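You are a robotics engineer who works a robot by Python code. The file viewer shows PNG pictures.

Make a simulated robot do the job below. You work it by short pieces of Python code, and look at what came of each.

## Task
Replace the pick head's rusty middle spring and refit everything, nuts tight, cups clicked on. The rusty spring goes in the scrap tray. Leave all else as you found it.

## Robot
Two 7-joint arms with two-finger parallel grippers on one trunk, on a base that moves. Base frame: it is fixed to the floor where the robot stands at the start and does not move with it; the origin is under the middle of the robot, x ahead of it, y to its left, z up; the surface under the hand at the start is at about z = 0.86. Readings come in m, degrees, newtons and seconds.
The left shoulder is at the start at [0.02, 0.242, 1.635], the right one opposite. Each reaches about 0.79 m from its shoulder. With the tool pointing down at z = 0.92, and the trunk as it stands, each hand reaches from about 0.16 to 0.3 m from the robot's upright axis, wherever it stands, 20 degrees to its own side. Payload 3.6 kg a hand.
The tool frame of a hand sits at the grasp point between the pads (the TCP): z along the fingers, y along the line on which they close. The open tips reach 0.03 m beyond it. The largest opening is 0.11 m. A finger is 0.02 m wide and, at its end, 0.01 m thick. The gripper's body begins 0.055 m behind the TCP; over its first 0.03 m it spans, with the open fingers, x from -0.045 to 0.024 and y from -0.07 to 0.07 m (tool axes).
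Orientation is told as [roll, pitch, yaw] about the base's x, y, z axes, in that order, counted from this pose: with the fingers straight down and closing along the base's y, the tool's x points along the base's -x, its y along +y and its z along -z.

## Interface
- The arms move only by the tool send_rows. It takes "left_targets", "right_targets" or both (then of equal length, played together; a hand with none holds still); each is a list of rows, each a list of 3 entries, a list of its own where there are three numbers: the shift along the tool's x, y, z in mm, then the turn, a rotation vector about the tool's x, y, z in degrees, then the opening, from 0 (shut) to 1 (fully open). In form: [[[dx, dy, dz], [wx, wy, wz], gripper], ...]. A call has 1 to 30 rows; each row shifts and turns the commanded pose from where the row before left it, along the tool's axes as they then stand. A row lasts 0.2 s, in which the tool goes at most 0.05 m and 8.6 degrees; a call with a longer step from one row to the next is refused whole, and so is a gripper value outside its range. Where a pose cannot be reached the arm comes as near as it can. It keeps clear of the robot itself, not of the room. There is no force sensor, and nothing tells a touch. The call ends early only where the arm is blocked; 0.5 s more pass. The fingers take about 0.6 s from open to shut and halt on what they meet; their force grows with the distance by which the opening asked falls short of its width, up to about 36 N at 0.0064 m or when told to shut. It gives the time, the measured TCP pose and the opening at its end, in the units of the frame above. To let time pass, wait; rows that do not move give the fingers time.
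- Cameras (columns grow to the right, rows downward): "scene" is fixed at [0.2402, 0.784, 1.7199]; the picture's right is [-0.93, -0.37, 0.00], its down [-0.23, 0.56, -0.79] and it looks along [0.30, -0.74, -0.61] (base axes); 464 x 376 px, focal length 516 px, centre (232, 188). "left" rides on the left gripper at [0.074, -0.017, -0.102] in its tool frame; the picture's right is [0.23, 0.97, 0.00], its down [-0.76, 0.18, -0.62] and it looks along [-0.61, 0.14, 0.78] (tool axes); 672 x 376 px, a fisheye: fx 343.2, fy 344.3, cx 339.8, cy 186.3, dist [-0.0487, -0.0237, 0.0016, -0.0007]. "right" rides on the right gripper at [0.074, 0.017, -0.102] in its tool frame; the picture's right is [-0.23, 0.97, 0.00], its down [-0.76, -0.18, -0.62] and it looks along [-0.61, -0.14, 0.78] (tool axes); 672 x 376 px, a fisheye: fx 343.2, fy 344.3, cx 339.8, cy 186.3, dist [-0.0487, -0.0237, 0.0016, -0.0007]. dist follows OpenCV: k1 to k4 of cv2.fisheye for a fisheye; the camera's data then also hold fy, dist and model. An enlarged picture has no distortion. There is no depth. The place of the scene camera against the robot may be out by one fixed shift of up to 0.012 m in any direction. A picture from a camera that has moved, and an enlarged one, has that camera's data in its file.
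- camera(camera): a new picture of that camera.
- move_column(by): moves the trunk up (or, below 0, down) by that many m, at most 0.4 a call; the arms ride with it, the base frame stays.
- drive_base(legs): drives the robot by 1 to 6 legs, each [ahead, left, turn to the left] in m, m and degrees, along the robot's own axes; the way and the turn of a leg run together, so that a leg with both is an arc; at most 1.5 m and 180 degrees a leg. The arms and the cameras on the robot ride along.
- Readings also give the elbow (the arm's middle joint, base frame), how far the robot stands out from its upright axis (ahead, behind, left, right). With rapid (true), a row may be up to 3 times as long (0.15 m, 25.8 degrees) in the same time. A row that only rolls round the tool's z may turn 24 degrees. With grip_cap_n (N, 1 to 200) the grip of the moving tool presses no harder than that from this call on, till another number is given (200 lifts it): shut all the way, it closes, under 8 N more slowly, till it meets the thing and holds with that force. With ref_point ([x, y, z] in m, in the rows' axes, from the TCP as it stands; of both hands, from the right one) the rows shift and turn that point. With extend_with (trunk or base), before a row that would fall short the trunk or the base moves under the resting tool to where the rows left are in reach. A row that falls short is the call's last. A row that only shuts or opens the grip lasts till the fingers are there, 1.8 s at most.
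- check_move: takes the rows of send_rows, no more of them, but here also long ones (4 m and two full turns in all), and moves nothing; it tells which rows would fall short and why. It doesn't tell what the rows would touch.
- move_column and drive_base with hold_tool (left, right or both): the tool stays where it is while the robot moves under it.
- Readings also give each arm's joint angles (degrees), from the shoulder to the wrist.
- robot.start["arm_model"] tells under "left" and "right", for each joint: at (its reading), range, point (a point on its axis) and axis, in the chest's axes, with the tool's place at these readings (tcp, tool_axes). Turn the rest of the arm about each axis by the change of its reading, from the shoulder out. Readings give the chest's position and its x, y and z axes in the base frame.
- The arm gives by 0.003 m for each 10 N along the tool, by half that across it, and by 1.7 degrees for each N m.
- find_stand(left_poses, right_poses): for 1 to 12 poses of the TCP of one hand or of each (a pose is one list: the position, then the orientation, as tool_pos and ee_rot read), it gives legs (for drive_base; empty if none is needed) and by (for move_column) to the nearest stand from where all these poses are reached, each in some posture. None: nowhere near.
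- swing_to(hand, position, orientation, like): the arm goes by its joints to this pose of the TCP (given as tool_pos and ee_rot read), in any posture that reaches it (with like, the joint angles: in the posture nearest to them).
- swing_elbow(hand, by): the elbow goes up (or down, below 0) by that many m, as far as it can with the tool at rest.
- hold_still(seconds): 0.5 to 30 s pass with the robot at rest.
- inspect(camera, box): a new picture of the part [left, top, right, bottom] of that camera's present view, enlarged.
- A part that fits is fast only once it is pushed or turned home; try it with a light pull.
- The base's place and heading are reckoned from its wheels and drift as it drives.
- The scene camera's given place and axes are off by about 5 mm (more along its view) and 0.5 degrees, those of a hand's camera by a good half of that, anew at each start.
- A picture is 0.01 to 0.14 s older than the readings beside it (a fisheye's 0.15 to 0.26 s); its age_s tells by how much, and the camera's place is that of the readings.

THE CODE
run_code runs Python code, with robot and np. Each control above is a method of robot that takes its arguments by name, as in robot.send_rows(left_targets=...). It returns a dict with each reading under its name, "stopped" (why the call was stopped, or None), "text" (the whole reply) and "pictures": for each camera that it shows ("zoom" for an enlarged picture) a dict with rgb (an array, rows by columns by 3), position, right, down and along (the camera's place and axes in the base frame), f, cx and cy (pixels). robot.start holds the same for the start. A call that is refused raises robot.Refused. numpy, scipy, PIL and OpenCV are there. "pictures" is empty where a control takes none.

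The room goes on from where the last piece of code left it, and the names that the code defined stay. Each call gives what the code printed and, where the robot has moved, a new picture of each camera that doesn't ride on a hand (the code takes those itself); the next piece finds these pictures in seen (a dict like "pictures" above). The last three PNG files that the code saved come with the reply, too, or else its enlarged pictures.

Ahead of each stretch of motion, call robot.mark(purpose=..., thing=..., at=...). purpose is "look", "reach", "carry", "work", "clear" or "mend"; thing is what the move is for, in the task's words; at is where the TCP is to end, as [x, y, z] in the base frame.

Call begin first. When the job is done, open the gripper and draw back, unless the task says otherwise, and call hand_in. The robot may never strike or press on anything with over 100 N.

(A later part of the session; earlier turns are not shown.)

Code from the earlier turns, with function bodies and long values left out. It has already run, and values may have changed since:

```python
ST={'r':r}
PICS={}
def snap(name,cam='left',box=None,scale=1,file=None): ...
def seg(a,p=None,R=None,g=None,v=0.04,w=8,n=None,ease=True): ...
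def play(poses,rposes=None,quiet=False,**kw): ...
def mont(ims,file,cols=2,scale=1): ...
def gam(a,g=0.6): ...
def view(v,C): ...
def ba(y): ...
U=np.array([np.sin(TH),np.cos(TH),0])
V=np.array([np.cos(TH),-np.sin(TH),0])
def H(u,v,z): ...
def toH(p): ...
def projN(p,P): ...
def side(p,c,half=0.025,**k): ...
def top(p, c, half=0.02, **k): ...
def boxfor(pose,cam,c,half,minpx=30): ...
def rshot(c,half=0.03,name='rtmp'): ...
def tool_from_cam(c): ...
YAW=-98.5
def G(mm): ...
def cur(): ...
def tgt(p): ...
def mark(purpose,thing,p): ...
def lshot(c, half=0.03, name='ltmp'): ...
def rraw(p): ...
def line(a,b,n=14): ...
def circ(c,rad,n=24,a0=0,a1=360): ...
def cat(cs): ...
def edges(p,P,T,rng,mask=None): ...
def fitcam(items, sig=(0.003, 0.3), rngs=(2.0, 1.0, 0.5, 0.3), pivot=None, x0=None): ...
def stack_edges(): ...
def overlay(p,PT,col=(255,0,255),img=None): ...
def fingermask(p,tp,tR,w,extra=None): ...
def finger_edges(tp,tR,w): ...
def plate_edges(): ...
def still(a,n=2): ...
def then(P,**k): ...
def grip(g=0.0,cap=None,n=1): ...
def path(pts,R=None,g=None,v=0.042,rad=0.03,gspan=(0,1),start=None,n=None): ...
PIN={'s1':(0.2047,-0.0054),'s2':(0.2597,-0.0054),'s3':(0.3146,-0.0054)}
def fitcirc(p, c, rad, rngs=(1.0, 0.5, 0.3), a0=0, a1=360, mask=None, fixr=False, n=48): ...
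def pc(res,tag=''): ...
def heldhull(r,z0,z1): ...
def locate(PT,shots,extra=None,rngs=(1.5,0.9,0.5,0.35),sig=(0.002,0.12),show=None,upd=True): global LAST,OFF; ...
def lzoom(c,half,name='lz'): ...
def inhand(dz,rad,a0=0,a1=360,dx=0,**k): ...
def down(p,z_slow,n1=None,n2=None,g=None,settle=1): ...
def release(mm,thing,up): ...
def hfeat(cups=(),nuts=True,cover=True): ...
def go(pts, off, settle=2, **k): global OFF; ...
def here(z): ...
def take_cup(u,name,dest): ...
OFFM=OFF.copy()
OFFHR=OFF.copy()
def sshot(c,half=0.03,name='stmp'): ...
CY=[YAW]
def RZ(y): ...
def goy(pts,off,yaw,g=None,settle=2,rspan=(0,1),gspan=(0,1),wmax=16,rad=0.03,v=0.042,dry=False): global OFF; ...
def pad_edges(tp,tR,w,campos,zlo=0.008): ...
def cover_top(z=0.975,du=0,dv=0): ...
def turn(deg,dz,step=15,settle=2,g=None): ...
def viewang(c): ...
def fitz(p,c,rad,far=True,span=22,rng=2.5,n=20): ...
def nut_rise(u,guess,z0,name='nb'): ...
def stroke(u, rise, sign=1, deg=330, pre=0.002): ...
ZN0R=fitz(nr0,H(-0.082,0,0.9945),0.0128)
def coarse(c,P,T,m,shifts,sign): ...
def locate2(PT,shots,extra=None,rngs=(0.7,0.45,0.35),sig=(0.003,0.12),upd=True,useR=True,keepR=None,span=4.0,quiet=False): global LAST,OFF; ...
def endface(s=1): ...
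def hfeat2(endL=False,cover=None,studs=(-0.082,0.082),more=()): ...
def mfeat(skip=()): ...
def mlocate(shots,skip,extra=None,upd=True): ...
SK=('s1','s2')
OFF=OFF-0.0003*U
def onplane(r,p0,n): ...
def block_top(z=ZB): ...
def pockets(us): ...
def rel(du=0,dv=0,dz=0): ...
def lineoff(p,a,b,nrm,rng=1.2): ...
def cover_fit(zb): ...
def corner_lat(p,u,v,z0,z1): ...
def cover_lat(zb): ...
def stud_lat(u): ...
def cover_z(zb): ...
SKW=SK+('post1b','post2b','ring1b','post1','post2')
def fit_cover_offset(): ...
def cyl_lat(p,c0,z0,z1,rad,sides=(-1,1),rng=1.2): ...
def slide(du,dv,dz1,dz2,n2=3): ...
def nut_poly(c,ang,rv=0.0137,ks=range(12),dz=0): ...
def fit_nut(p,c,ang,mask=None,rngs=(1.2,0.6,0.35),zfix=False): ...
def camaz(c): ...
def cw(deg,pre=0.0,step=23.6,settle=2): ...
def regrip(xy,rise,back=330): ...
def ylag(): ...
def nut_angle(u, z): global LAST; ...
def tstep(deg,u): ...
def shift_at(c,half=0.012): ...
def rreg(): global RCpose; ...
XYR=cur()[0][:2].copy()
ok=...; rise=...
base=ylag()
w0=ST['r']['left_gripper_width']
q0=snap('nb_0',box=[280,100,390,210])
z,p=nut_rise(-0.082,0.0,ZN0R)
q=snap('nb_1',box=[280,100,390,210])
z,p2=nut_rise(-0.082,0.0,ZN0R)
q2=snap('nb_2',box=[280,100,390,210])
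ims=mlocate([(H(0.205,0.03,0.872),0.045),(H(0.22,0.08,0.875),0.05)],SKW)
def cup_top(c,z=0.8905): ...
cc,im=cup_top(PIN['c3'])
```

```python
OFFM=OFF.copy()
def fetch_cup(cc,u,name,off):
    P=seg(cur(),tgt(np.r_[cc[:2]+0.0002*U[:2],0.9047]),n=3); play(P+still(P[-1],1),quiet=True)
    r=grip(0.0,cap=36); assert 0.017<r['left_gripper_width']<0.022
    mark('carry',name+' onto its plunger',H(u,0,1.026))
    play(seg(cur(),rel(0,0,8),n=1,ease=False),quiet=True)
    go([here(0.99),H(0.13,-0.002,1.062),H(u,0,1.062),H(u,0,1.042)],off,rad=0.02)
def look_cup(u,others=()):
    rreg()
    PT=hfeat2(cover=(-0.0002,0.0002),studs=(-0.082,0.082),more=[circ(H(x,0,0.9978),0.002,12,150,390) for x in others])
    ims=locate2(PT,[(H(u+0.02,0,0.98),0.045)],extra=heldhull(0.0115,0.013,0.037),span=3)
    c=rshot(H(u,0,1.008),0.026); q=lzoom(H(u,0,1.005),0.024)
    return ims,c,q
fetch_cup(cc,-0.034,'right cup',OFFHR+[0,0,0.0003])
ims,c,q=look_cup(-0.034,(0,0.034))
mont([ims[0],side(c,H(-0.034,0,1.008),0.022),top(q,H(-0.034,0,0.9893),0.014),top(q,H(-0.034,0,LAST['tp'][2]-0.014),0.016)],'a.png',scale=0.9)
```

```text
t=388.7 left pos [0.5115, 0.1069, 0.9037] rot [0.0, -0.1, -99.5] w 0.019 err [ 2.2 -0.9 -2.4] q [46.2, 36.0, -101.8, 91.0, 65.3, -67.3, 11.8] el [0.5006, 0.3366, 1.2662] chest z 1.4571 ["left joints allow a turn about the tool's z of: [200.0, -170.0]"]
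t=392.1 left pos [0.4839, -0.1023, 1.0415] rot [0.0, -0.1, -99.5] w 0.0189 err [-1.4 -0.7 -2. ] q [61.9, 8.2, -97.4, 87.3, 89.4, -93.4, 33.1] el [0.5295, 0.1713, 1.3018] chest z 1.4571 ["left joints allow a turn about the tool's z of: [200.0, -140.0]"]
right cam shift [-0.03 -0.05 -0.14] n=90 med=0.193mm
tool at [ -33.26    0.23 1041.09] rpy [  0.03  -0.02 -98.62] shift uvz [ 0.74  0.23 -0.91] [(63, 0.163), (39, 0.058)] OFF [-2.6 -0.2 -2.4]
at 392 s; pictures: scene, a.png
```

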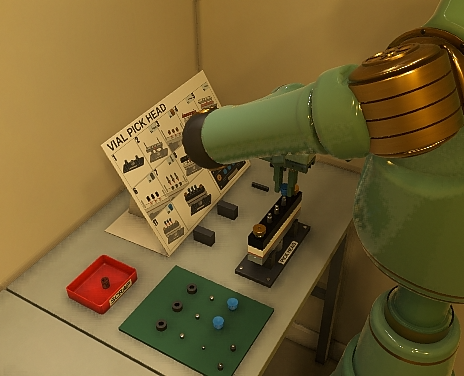

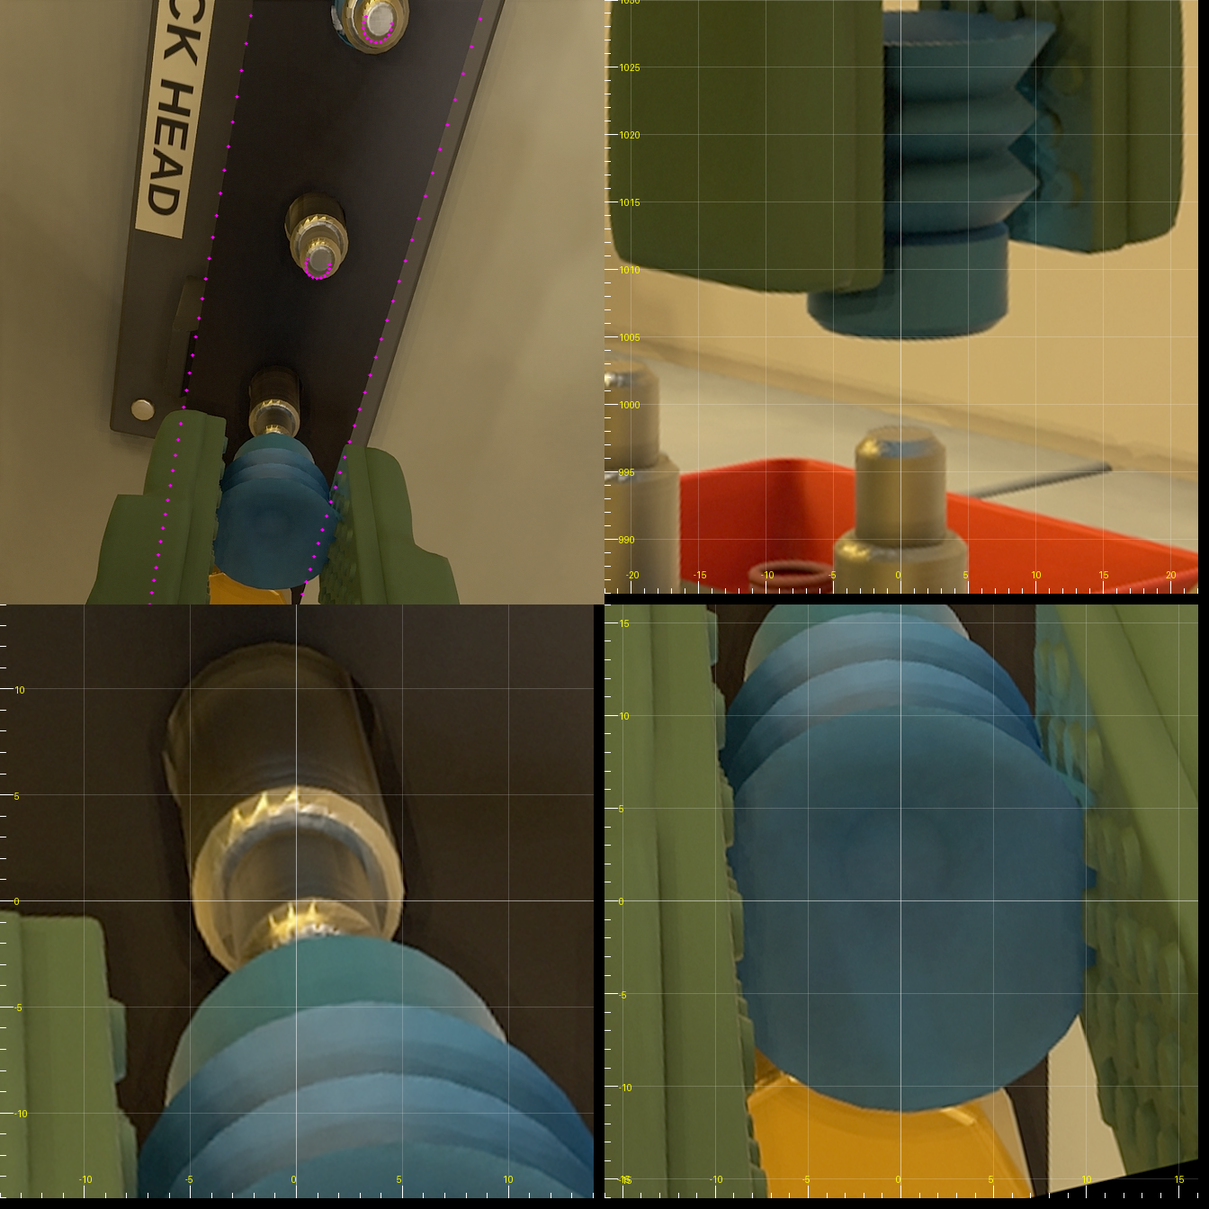

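```python
slide(0.4,-0.2,6,10.2,n2=4)
c=rshot(H(-0.034,0,0.995),0.026); q=snap('tmp',box=[280,100,390,210])
mont([side(c,H(-0.034,0,0.995),0.022),gam(q['rgb'],0.7)],'a.png',scale=0.85)
```

```text
t=393.8 left pos [0.4839, -0.1027, 1.025] rot [0.0, -0.1, -99.5] w 0.0189 err [-1.3 -1.5 -2.3] q [60.2, 7.6, -97.7, 84.7, 87.5, -91.6, 31.2] el [0.5242, 0.1736, 1.2971] chest z 1.4571 ["left joints allow a turn about the tool's z of: [200.0, -140.0]"]
at 394 s; pictures: scene, a.png
```

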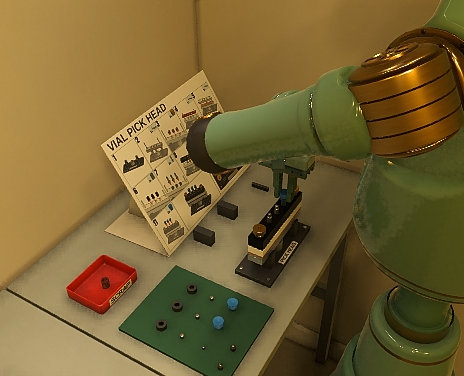

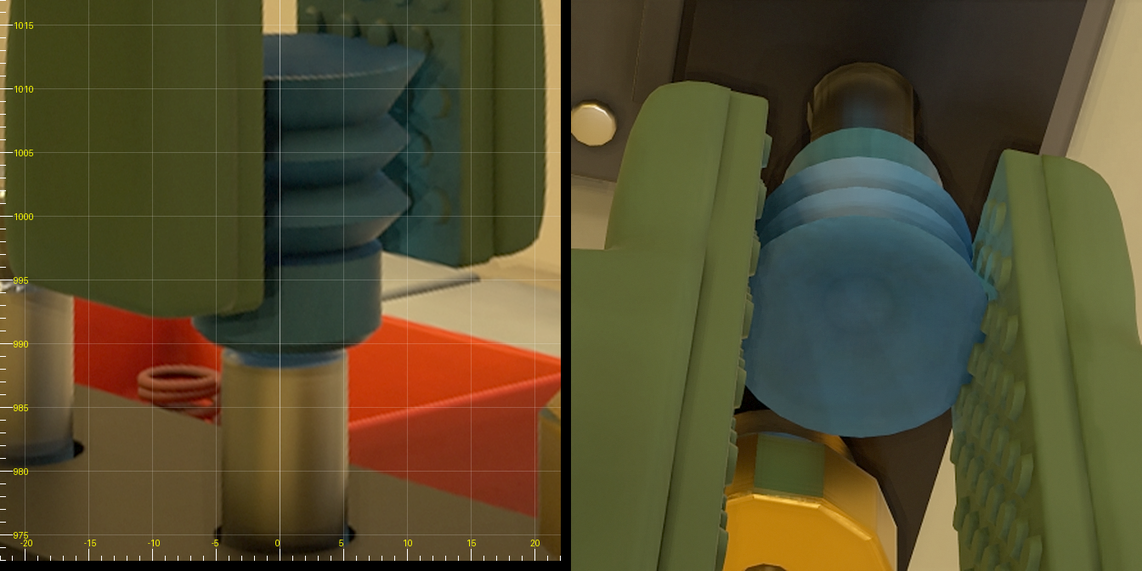

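```python
mark('work','right cup (press home, light pull)',H(-0.034,0,1.0255))
pn=cur()[0].copy()
P=seg(cur(),rel(0,0,-6.5),n=3,ease=False); play(P+still(P[-1],2))
c1=rshot(H(-0.034,0,0.995),0.026,'cpress')
P=seg(cur(),pn+[0,0,0.0065],n=4,ease=False); play(P+still(P[-1],2))
c2=rshot(H(-0.034,0,0.995),0.026,'cpull')
mont([side(c1,H(-0.034,0,0.995),0.022),side(c2,H(-0.034,0,0.995),0.022)],'a.png',scale=0.9)
```

```text
t=394.9 left pos [0.483, -0.1024, 1.0256] rot [0.1, -0.3, -99.5] w 0.0189 err [-2.2 -1.2  4.8] q [60.1, 7.5, -97.7, 84.6, 87.1, -91.4, 31.1] el [0.5229, 0.172, 1.2956] chest z 1.458 ["left joints allow a turn about the tool's z of: [200.0, -140.0]"]
t=396.4 left pos [0.4837, -0.1032, 1.0308] rot [0.0, -0.1, -99.5] w 0.0189 err [-1.5 -2.  -3. ] q [60.8, 7.8, -97.6, 85.8, 88.1, -92.3, 32.0] el [0.5258, 0.1764, 1.297] chest z 1.4573 ["left joints allow a turn about the tool's z of: [200.0, -140.0]"]
at 396 s; pictures: scene, a.png
```

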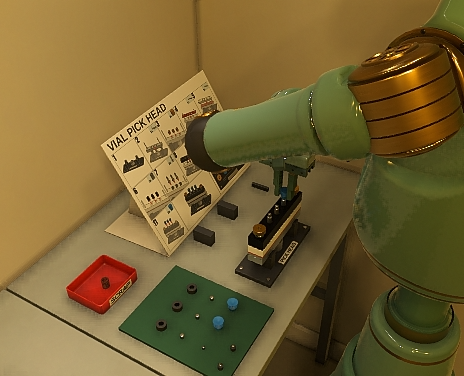

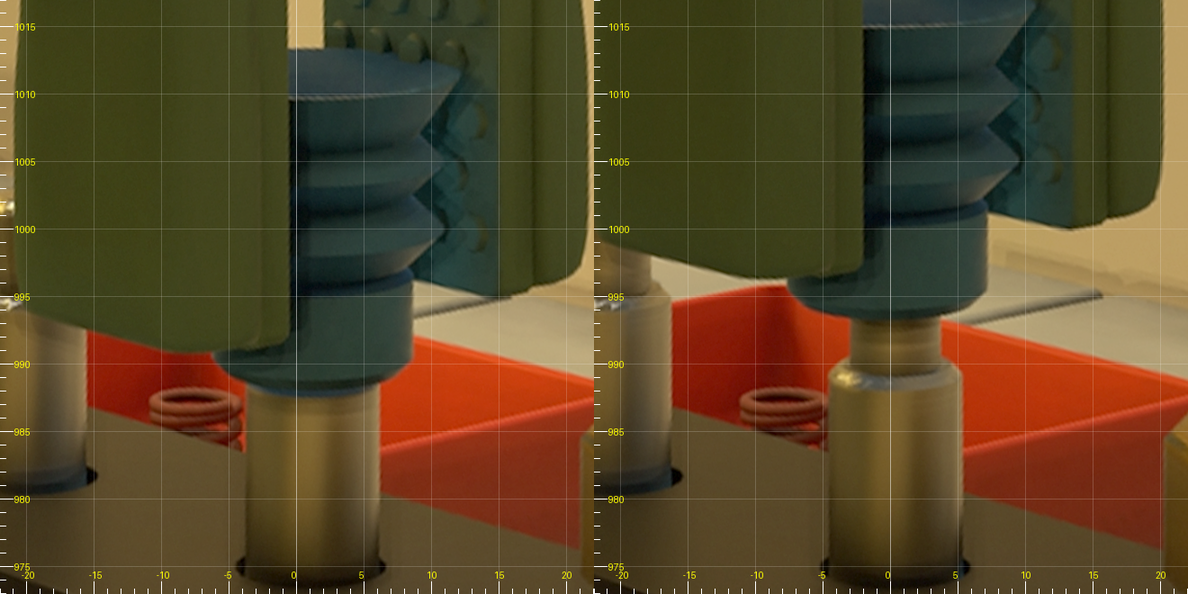

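```python
mark('work','right cup (lift clear, press home again)',H(-0.034,0,1.0255))
P=seg(cur(),pn+[0,0,0.0135],n=2,ease=False); P+=still(P[-1],1)
P=then(P,p=pn+0.0003*U-0.0003*V,n=4,ease=False); P=then(P,p=P[-1][0]-[0,0,0.0105],n=4,ease=False); play(P+still(P[-1],3))
c1=rshot(H(-0.034,0,0.995),0.026,'cpress')
P=seg(cur(),cur()[0]+[0,0,0.0105],n=3,ease=False); play(P+still(P[-1],2))
c2=rshot(H(-0.034,0,0.995),0.026)
P=seg(cur(),rel(0,0,3.0),n=2,ease=False); play(P+still(P[-1],2))
c3=rshot(H(-0.034,0,0.995),0.026)
mont([side(c,H(-0.034,0,0.997),0.02) for c in (c1,c2,c3)],'a.png',cols=3,scale=0.8)
```

```text
t=399.3 left pos [0.4832, -0.1035, 1.0249] rot [0.4, -0.4, -99.6] w 0.0189 err [-1.7 -2.7  8.1] q [59.9, 7.4, -97.6, 84.5, 86.8, -91.3, 31.0] el [0.5222, 0.17, 1.2964] chest z 1.4581 ["left joints allow a turn about the tool's z of: [200.0, -140.0]"]
t=400.4 left pos [0.4843, -0.1032, 1.0251] rot [0.1, -0.4, -99.3] w 0.0189 err [-0.6 -2.4 -2.2] q [60.1, 7.7, -97.6, 85.0, 87.1, -91.5, 31.3] el [0.5214, 0.1741, 1.2962] chest z 1.4579 ["left joints allow a turn about the tool's z of: [200.0, -140.0]"]
t=401.3 left pos [0.4841, -0.1026, 1.0269] rot [0.0, -0.3, -99.4] w 0.0189 err [-0.8 -1.8 -3.4] q [60.3, 7.7, -97.6, 85.2, 87.5, -91.9, 31.5] el [0.5214, 0.173, 1.2979] chest z 1.458 ["left joints allow a turn about the tool's z of: [200.0, -140.0]"]
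at 401 s; pictures: scene, a.png
```

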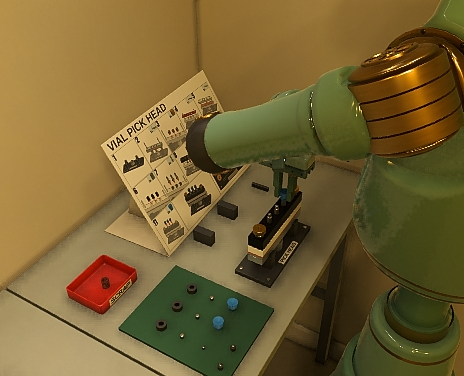

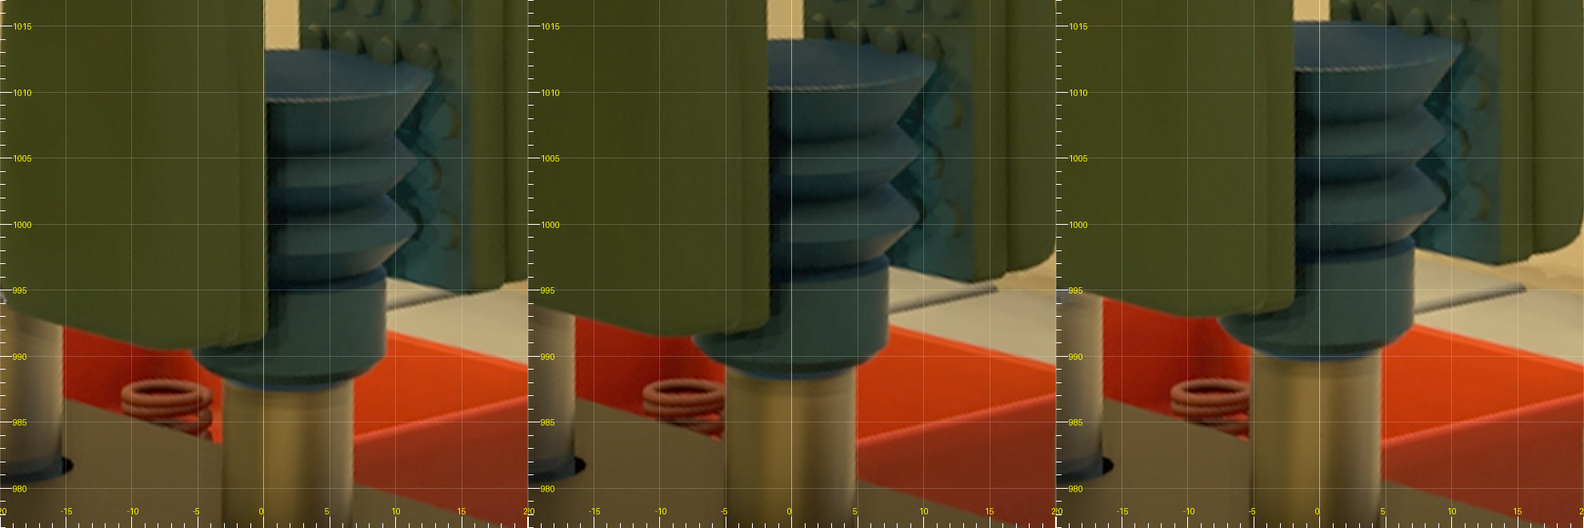

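```python
P=seg(cur(),rel(0,0,2.0),n=1,ease=False); play(P+still(P[-1],2))
c4=rshot(H(-0.034,0,0.995),0.026)
mont([side(c4,H(-0.034,0,0.997),0.02)],'a.png',cols=1,scale=0.8)
```

```text
t=402.0 left pos [0.4839, -0.103, 1.0283] rot [0.1, -0.4, -99.4] w 0.0189 err [-1.  -2.2 -4. ] q [60.3, 7.9, -97.6, 85.6, 87.3, -91.8, 31.7] el [0.5239, 0.1739, 1.2959] chest z 1.458 ["left joints allow a turn about the tool's z of: [200.0, -140.0]"]
at 402 s; pictures: scene, a.png
```

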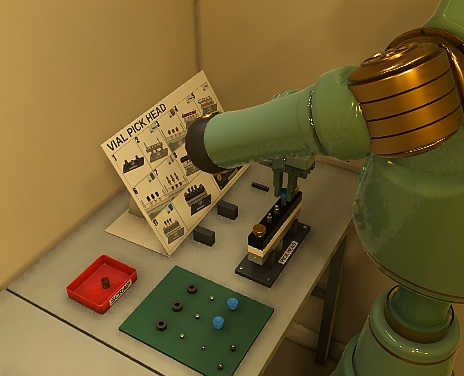

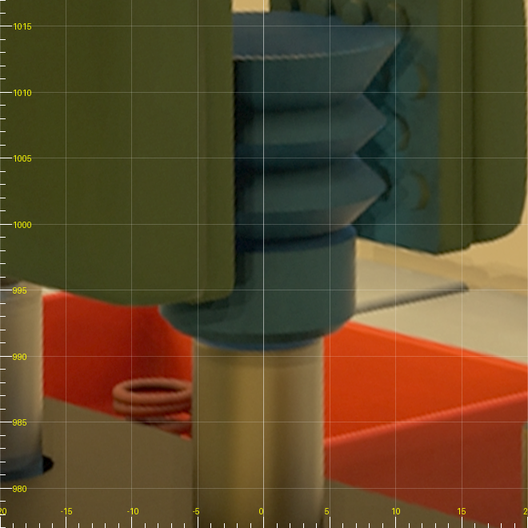

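```python
P=seg(cur(),rel(0,0,-4.5),n=2,ease=False); play(P+still(P[-1],1),quiet=True)
OFFHR=OFF.copy()
release(34,'right cup',0.04)
mark('reach','middle cup',H(*PIN['s2'],0.9045))
go([here(1.062),H(0.14,-0.003,1.062),H(*PIN['s2'],1.0),H(*PIN['s2'],0.93)],OFFM+[-0.0005,0.0005,0],rad=0.02)
rreg(); c=rshot(H(-0.034,0,0.993),0.025)
ims=mlocate([(H(0.285,0.02,0.872),0.04),(H(0.25,0.08,0.875),0.05),(H(0.30,-0.05,0.875),0.03)],SK+('post1b','post2b','ring1b'))
cc,im=cup_top(PIN['s2'])
mont([side(PICS['cupR0'],H(-0.034,0,0.993)),side(c,H(-0.034,0,0.993)),ims[0],im],'a.png',cols=2,scale=0.8)
```

```text
t=403.3 left pos [0.4846, -0.1015, 1.0247] rot [0.0, -0.1, -99.3] w 0.0343 err [-0.3 -0.7 -3.1] q [60.1, 7.7, -97.6, 84.8, 87.4, -91.6, 31.2] el [0.5242, 0.17, 1.2947] chest z 1.458 ["left joints allow a turn about the tool's z of: [200.0, -140.0]"]
t=407.0 left pos [0.5261, 0.1883, 0.9272] rot [0.0, -0.1, -99.4] w 0.0343 err [ 3.8 -2.3 -4.2] q [47.4, 50.7, -102.0, 100.1, 65.1, -63.4, 5.1] el [0.4946, 0.4079, 1.3034] chest z 1.4577 ["left joints allow a turn about the tool's z of: [190.0, -180.0]"]
right cam shift [-0.    0.01  0.03] n=90 med=0.186mm
tool at [259.46  -4.13 928.95] rpy [ -0.01   0.1  -98.75] shift uvz [-0.24  1.27 -1.05] [(82, 0.127), (98, 0.171), (16, 0.14)] OFF [-0.6 -2.3 -2.5]
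cup rim [258.27  -5.54 890.5 ] r 10.91 med 0.016 48
   by size [258.72  -5.62 891.31]
at 407 s; pictures: scene, a.png
```

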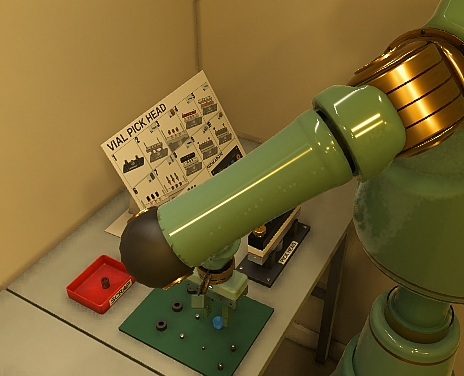

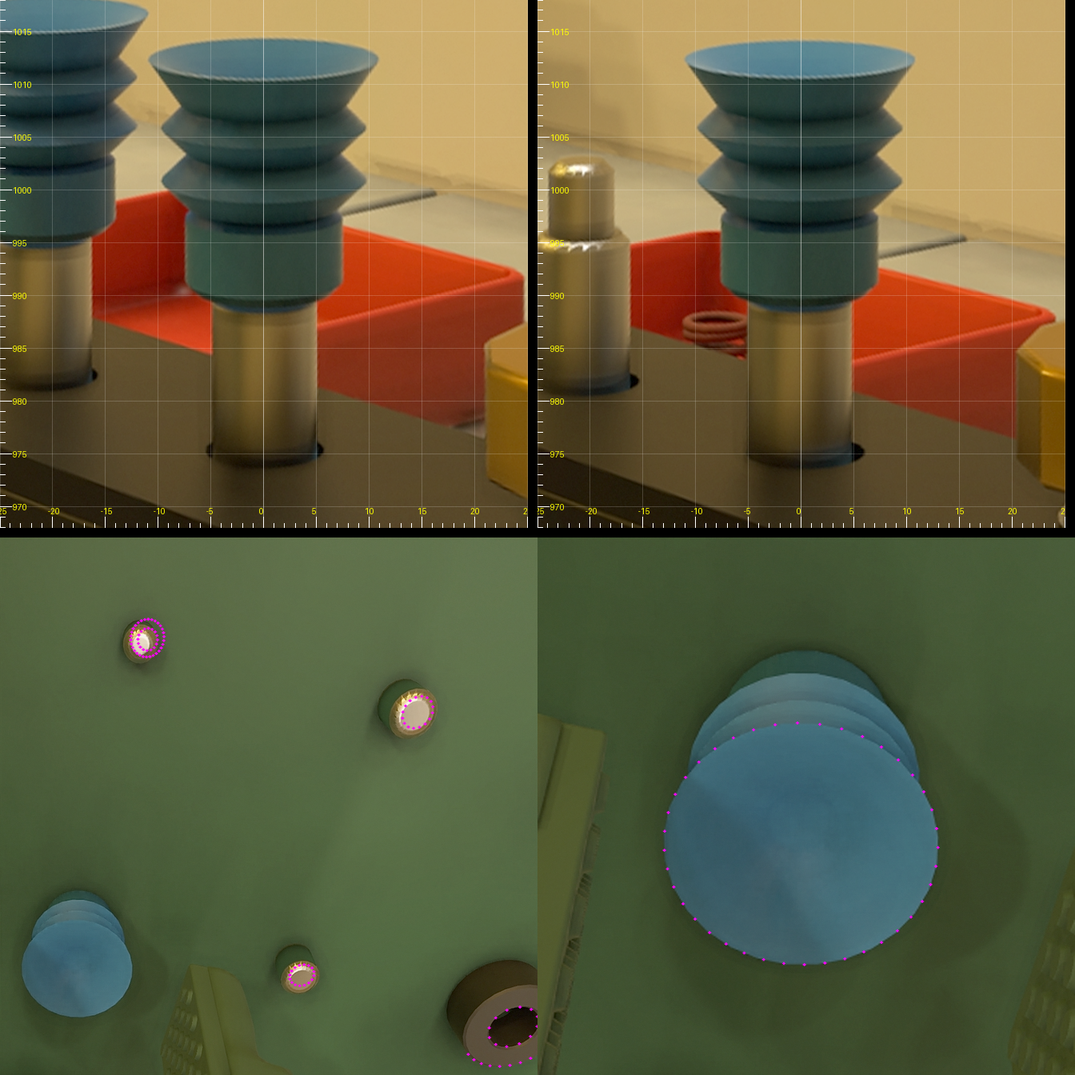

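```python
fetch_cup(cc,0.0,'middle cup',OFFHR+[-0.0002,-0.0005,0.0003])
def look_cup(u,others=(),cups=()):
    rreg()
    PT=hfeat2(cover=(-0.0002,0.0002),studs=(-0.082,0.082),more=[circ(H(x,0,0.9978),0.002,12,150,390) for x in others])
    ims=locate2(PT,[(H(u+0.02,0,0.98),0.045)],extra=heldhull(0.0115,0.013,0.037),span=3,sig=(0.003,0.3))
    c=rshot(H(u,0,1.008),0.026); q=lzoom(H(u,0,1.005),0.024)
    return ims,c,q
ims,c,q=look_cup(0.0,(0.034,))
mont([ims[0],side(c,H(0,0,1.008),0.022),top(q,H(0,0,0.9887),0.014),top(q,H(0,0,LAST['tp'][2]-0.0135),0.016)],'a.png',scale=0.9)
```

```text
t=408.5 left pos [0.5243, 0.1873, 0.9034] rot [0.0, -0.1, -99.4] w 0.0187 err [ 3.6 -2.6 -3.8] q [45.1, 48.1, -102.1, 94.9, 63.3, -60.1, 3.3] el [0.4909, 0.3999, 1.289] chest z 1.4577 ["left joints allow a turn about the tool's z of: [190.0, -180.0]"]
t=412.1 left pos [0.4885, -0.0687, 1.0401] rot [0.0, -0.2, -99.4] w 0.0187 err [-1.7 -0.5 -4. ] q [62.1, 14.1, -98.3, 93.6, 88.4, -92.6, 33.6] el [0.5404, 0.2069, 1.3113] chest z 1.4581 ["left joints allow a turn about the tool's z of: [200.0, -140.0]"]
right cam shift [ 0.01 -0.07 -0.12] n=90 med=0.187mm
tool at [  -0.59   -0.14 1040.88] rpy [  0.05   0.04 -98.62] shift uvz [-0.59 -0.14 -1.12] [(51, 0.184), (30, 0.034)] OFF [-3.  -1.3 -3.2]
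at 412 s; pictures: scene, a.png
```

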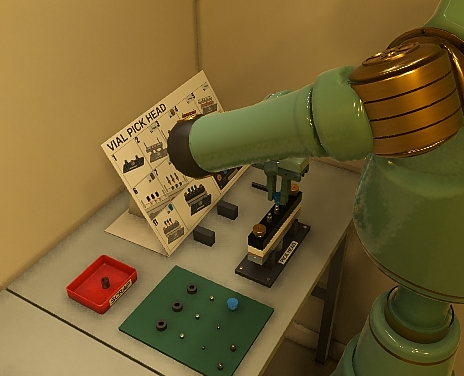

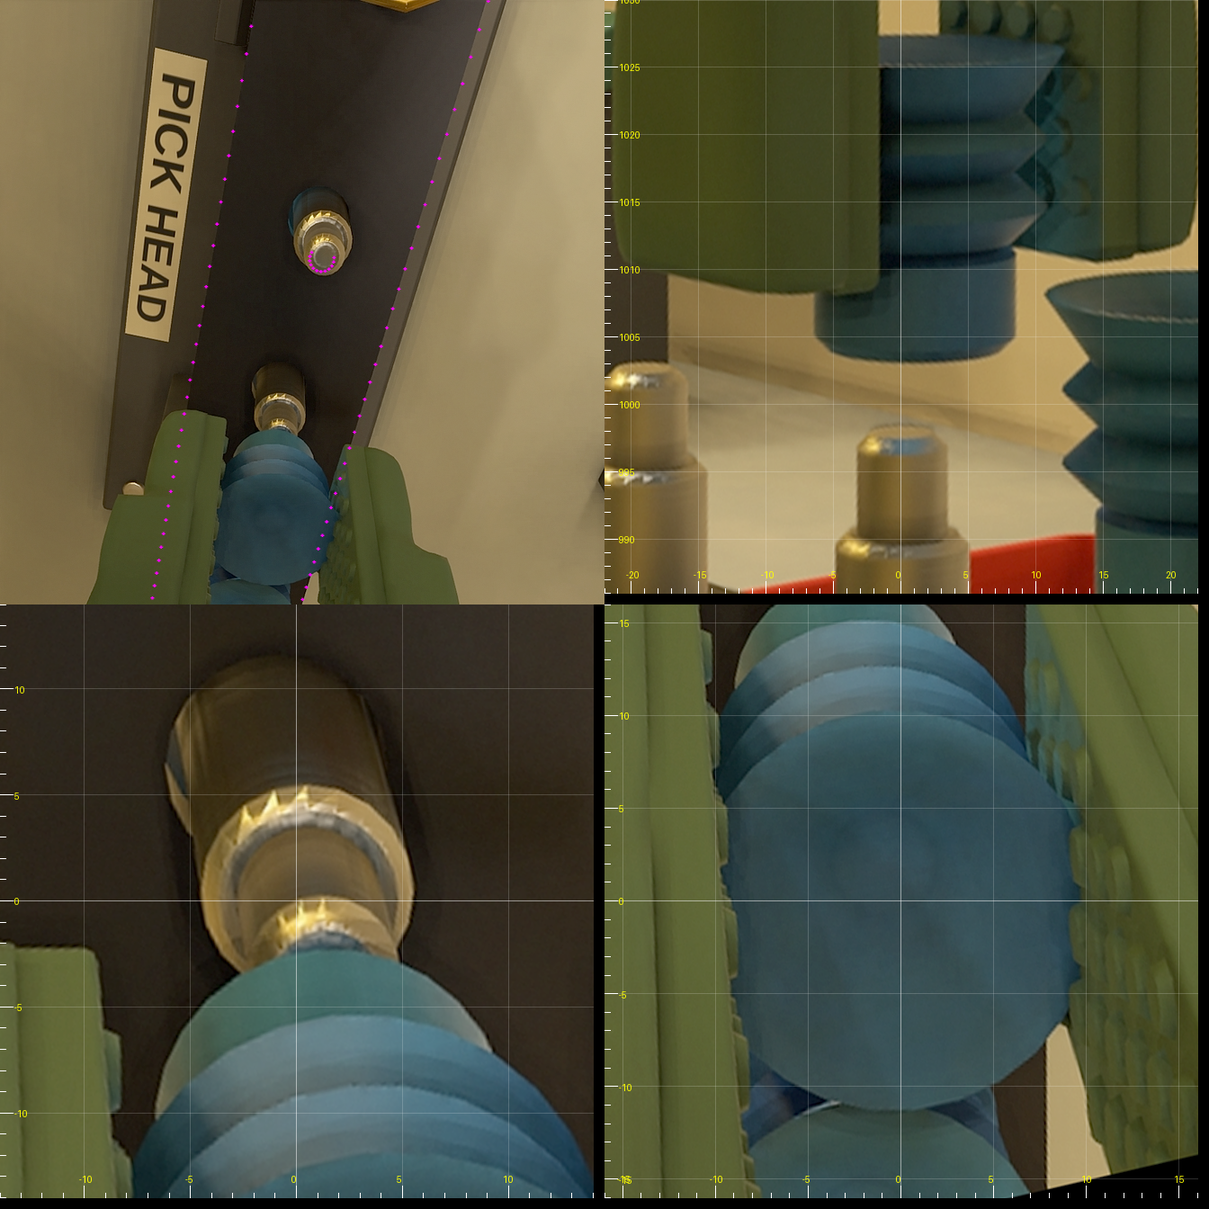

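```python
slide(1.8,0.6,4.5,10.0,n2=4)
c=rshot(H(0,0,0.995),0.026); q=snap('tmp',box=[280,100,390,210])
mont([side(c,H(0,0,0.997),0.02),gam(q['rgb'],0.7)],'a.png',scale=0.75)
```

```text
t=413.8 left pos [0.4903, -0.0674, 1.0276] rot [-0.1, -0.2, -99.5] w 0.0187 err [-0.8 -0.9 -2. ] q [60.6, 14.1, -98.5, 91.9, 86.5, -91.0, 31.9] el [0.5333, 0.2072, 1.2985] chest z 1.4581 ["left joints allow a turn about the tool's z of: [200.0, -140.0]"]
at 414 s; pictures: scene, a.png
```

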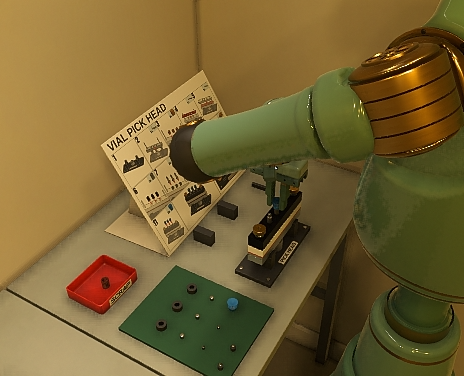

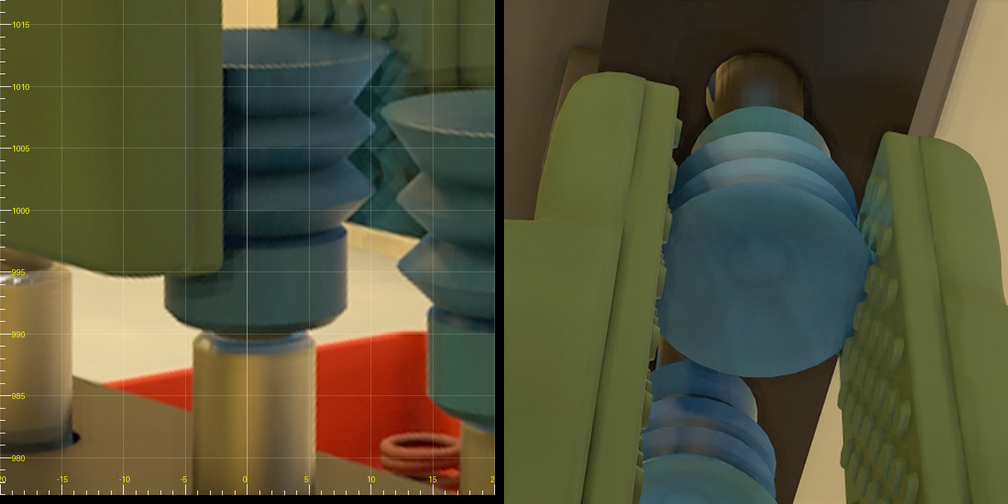

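```python
def press_cup(u,name):
    mark('work',name+' (press home, light pull)',H(u,0,1.0255))
    pn=cur()[0].copy()
    P=seg(cur(),rel(0.3,-0.3,-10.8),n=4,ease=False); play(P+still(P[-1],2))
    c1=rshot(H(u,0,0.995),0.026)
    P=seg(cur(),pn+0.0003*U-0.0003*V,n=3,ease=False); P=then(P,p=P[-1][0]+[0,0,0.0038],n=2,ease=False); play(P+still(P[-1],2))
    c2=rshot(H(u,0,0.995),0.026)
    mont([side(c,H(u,0,0.997),0.02) for c in (c1,c2)],'a.png',cols=2,scale=0.85)
press_cup(0.0,'middle cup')
```

```text
t=415.1 left pos [0.4895, -0.0687, 1.0263] rot [0.0, -0.2, -99.6] w 0.0187 err [-1.3 -2.6  7.5] q [60.4, 13.8, -98.5, 91.3, 86.3, -90.9, 31.6] el [0.5324, 0.2031, 1.2979] chest z 1.4576 ["left joints allow a turn about the tool's z of: [200.0, -140.0]"]
t=416.6 left pos [0.49, -0.0678, 1.0298] rot [-0.1, -0.4, -99.4] w 0.0187 err [-0.8 -1.7 -3.6] q [60.7, 14.3, -98.4, 92.4, 86.6, -91.1, 32.1] el [0.5359, 0.2079, 1.3017] chest z 1.4585 ["left joints allow a turn about the tool's z of: [200.0, -140.0]"]
at 417 s; pictures: scene, a.png
```

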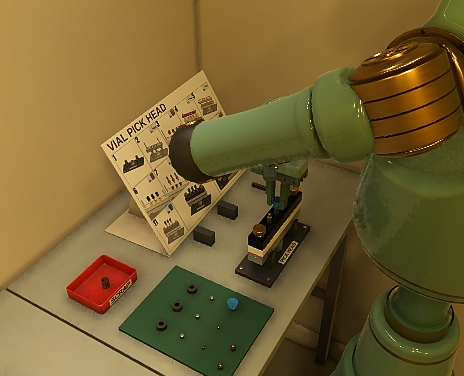

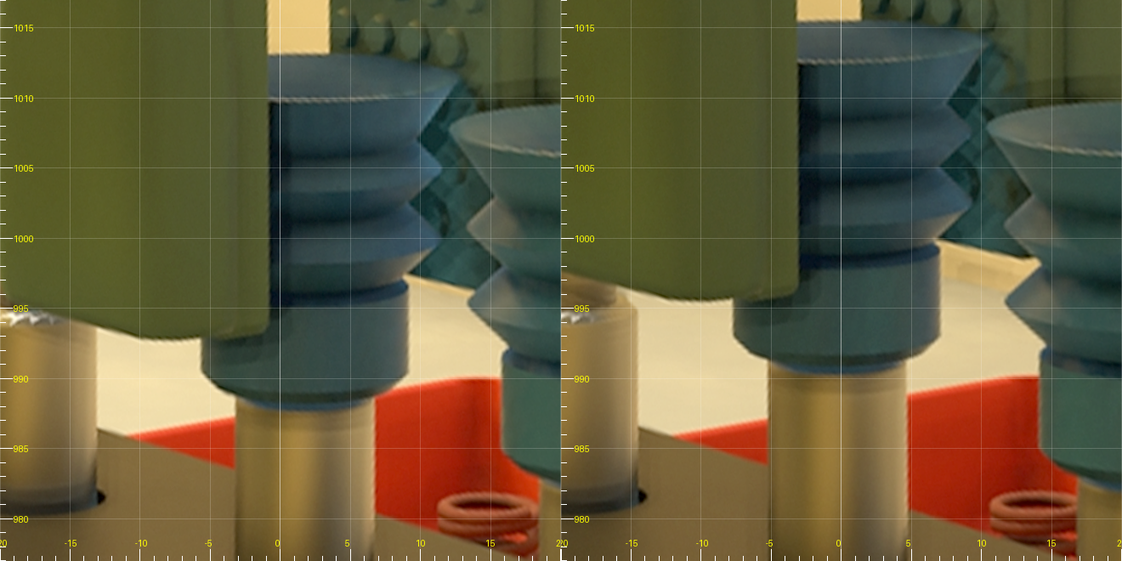

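```python
P=seg(cur(),rel(0,0,-3.8),n=2,ease=False); play(P+still(P[-1],1),quiet=True)
OFFH=OFF.copy()
release(34,'middle cup',0.04)
mark('reach','left cup',H(*PIN['s1'],0.9045))
go([here(1.062),H(0.14,-0.003,1.062),H(*PIN['s1'],1.0),H(*PIN['s1'],0.93)],OFFM+[0.0003,0,-0.0003],rad=0.02)
ims=mlocate([(H(0.23,0.02,0.872),0.04),(H(0.23,0.08,0.875),0.04)],('s1','post1b','post2b','ring1b'))
cc,im=cup_top(PIN['s1'])
assert np.linalg.norm(cc[:2]-H(*PIN['s1'],0)[:2])<0.003
fetch_cup(cc,0.034,'left cup',OFFH+[0.0003,0,0.0003])
ims,c,q=look_cup(0.034,())
mont([ims[0],side(c,H(0.034,0,1.008),0.022),top(q,H(0.034,0,0.9887),0.014),top(q,H(0.034,0,LAST['tp'][2]-0.014),0.016)],'a.png',scale=0.9)
print(LAST['tp'][2]-0.014)
```

```text
t=417.9 left pos [0.4901, -0.0689, 1.0272] rot [0.0, -0.3, -99.4] w 0.0341 err [-0.7 -2.8 -2.4] q [60.5, 14.1, -98.5, 91.8, 86.4, -90.9, 31.7] el [0.5352, 0.2079, 1.2985] chest z 1.4586 ["left joints allow a turn about the tool's z of: [200.0, -140.0]"]
t=420.6 left pos [0.5154, 0.1353, 0.9285] rot [0.0, -0.3, -99.4] w 0.0341 err [ 2.1 -1.5 -3.2] q [47.4, 43.2, -100.8, 98.6, 66.3, -69.0, 11.2] el [0.5012, 0.376, 1.2862] chest z 1.4588 ["left joints allow a turn about the tool's z of: [200.0, -170.0]"]
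tool at [205.7   -5.31 929.38] rpy [  0.01   0.04 -98.67] shift uvz [ 1.    0.09 -0.62] [(63, 0.137), (83, 0.125)] OFF [-0.8 -1.4 -2.4]
cup rim [203.45  -5.99 890.5 ] r 10.88 med 0.016 48
   by size [203.71  -6.04 890.95]
t=422.2 left pos [0.5141, 0.1337, 0.9024] rot [0.0, -0.3, -99.4] w 0.0192 err [ 1.7 -1.1 -4.7] q [45.0, 40.3, -100.8, 93.1, 64.3, -65.6, 9.2] el [0.4971, 0.3619, 1.2706] chest z 1.4588 ["left joints allow a turn about the tool's z of: [200.0, -210.0]"]
t=425.4 left pos [0.4957, -0.0349, 1.0438] rot [0.0, -0.3, -99.4] w 0.0191 err [ 0.5 -0.9 -1.1] q [61.9, 20.7, -98.3, 99.9, 87.3, -92.4, 33.3] el [0.5451, 0.24, 1.3119] chest z 1.4588 ["left joints allow a turn about the tool's z of: [200.0, -140.0]"]
right cam shift [ 0.01 -0.08 -0.12] n=90 med=0.191mm
tool at [  35.12    0.09 1042.69] rpy [  0.03   0.04 -98.83] shift uvz [1.12 0.09 0.69] [(66, 0.085), (36, 0.037)] OFF [-2.5 -0.2 -2.2]
1.028689577195206
at 425 s; pictures: scene, a.png
```

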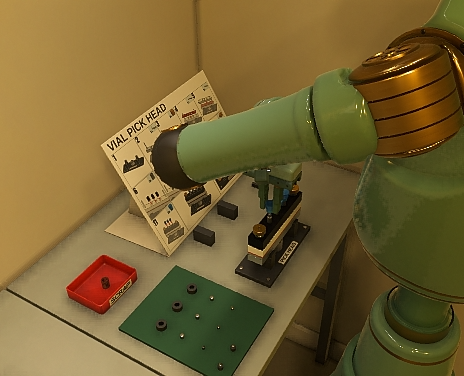

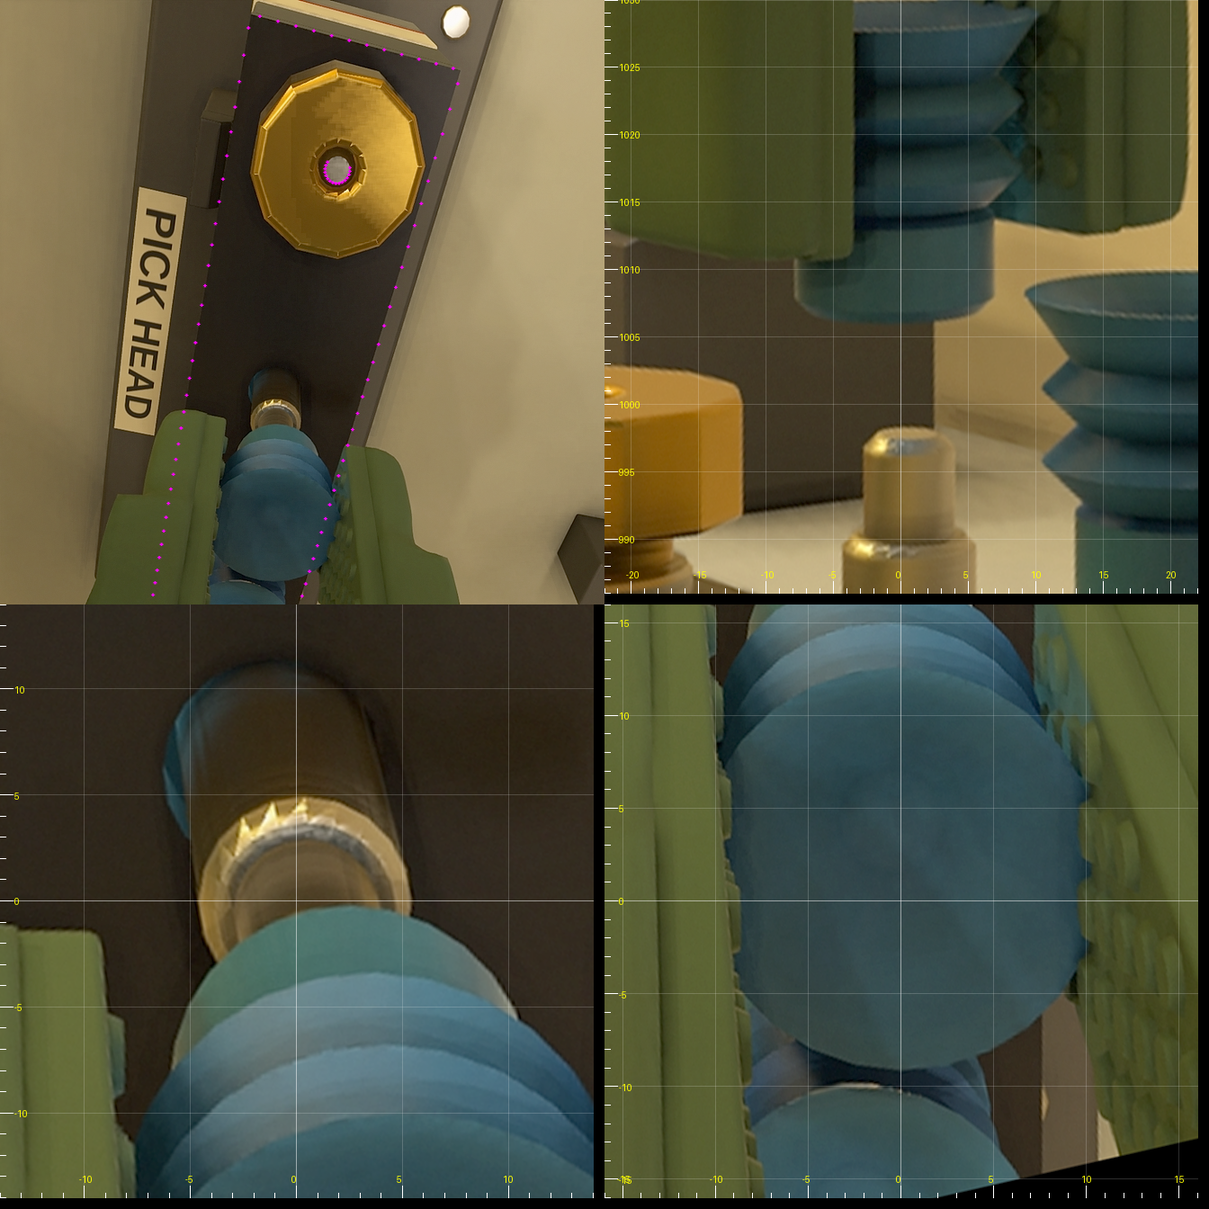

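```python
slide(-1.7,0.3,7,10.2,n2=4)
c=rshot(H(0.034,0,0.995),0.026); mont([side(c,H(0.034,0,0.997),0.02)],'a.png',cols=1)
```

```text
t=427.1 left pos [0.4928, -0.0374, 1.0267] rot [-0.1, -0.3, -99.4] w 0.0191 err [-2.4 -1.7 -1. ] q [60.1, 19.7, -98.6, 97.1, 85.2, -90.7, 31.6] el [0.5378, 0.2378, 1.3028] chest z 1.4589 ["left joints allow a turn about the tool's z of: [200.0, -140.0]"]
at 427 s; pictures: scene, a.png
```

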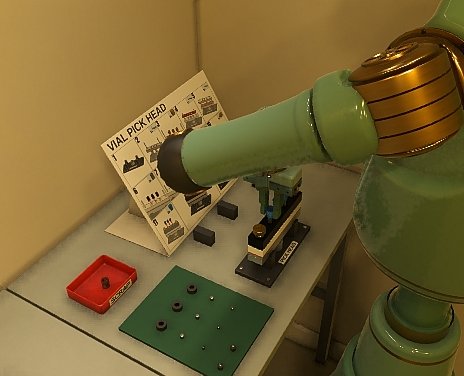

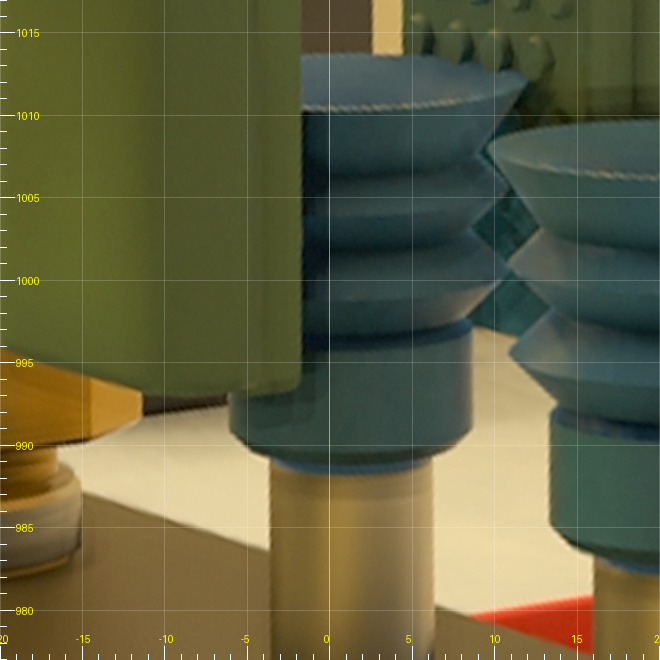

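```python
press_cup(0.034,'left cup')
```

```text
t=428.4 left pos [0.4945, -0.0391, 1.0263] rot [0.4, -0.6, -99.5] w 0.0192 err [-0.5 -3.7  9.4] q [59.8, 19.6, -98.4, 96.9, 84.5, -90.4, 31.3] el [0.5372, 0.2355, 1.2984] chest z 1.4583 ["left joints allow a turn about the tool's z of: [200.0, -140.0]"]
t=429.9 left pos [0.4941, -0.0377, 1.0286] rot [-0.1, -0.5, -99.6] w 0.0191 err [-0.9 -2.3 -2.9] q [60.1, 20.1, -98.5, 97.7, 85.0, -90.7, 31.8] el [0.5374, 0.2404, 1.2988] chest z 1.4573 ["left joints allow a turn about the tool's z of: [200.0, -140.0]"]
at 430 s; pictures: scene, a.png
```

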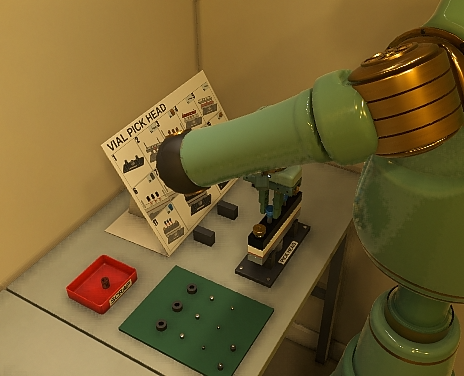

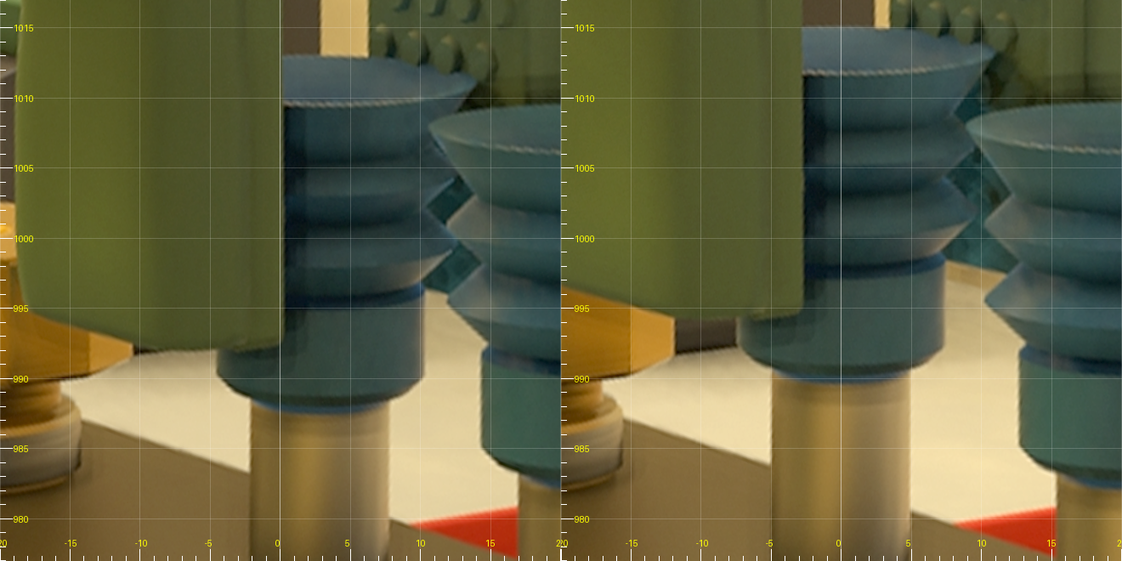

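```python
P=seg(cur(),rel(0,0,-3.0),n=2,ease=False); play(P+still(P[-1],1))
release(34,'left cup',0.04)
c=rshot(H(0.034,0,0.995),0.026); mont([side(c,H(0.034,0,0.997),0.02)],'a.png',cols=1)
print(toH(cur()[0]+OFF))
```

```text
t=430.6 left pos [0.4943, -0.0358, 1.0268] rot [-0.1, -0.4, -99.6] w 0.0191 err [-0.7 -0.4 -1.7] q [60.0, 20.0, -98.5, 97.4, 84.9, -90.5, 31.5] el [0.5374, 0.2404, 1.2988] chest z 1.4574 ["left joints allow a turn about the tool's z of: [200.0, -140.0]"]
t=431.2 left pos [0.4948, -0.0364, 1.0254] rot [0.0, -0.1, -99.5] w 0.034 err [-0.2 -1.  -3.1] q [60.0, 19.7, -98.7, 97.2, 85.0, -90.8, 31.7] el [0.537, 0.2402, 1.2991] chest z 1.4573 ["left joints allow a turn about the tool's z of: [200.0, -140.0]"]
[0.0337 0.0001 1.0263]
at 431 s; pictures: scene, a.png
```

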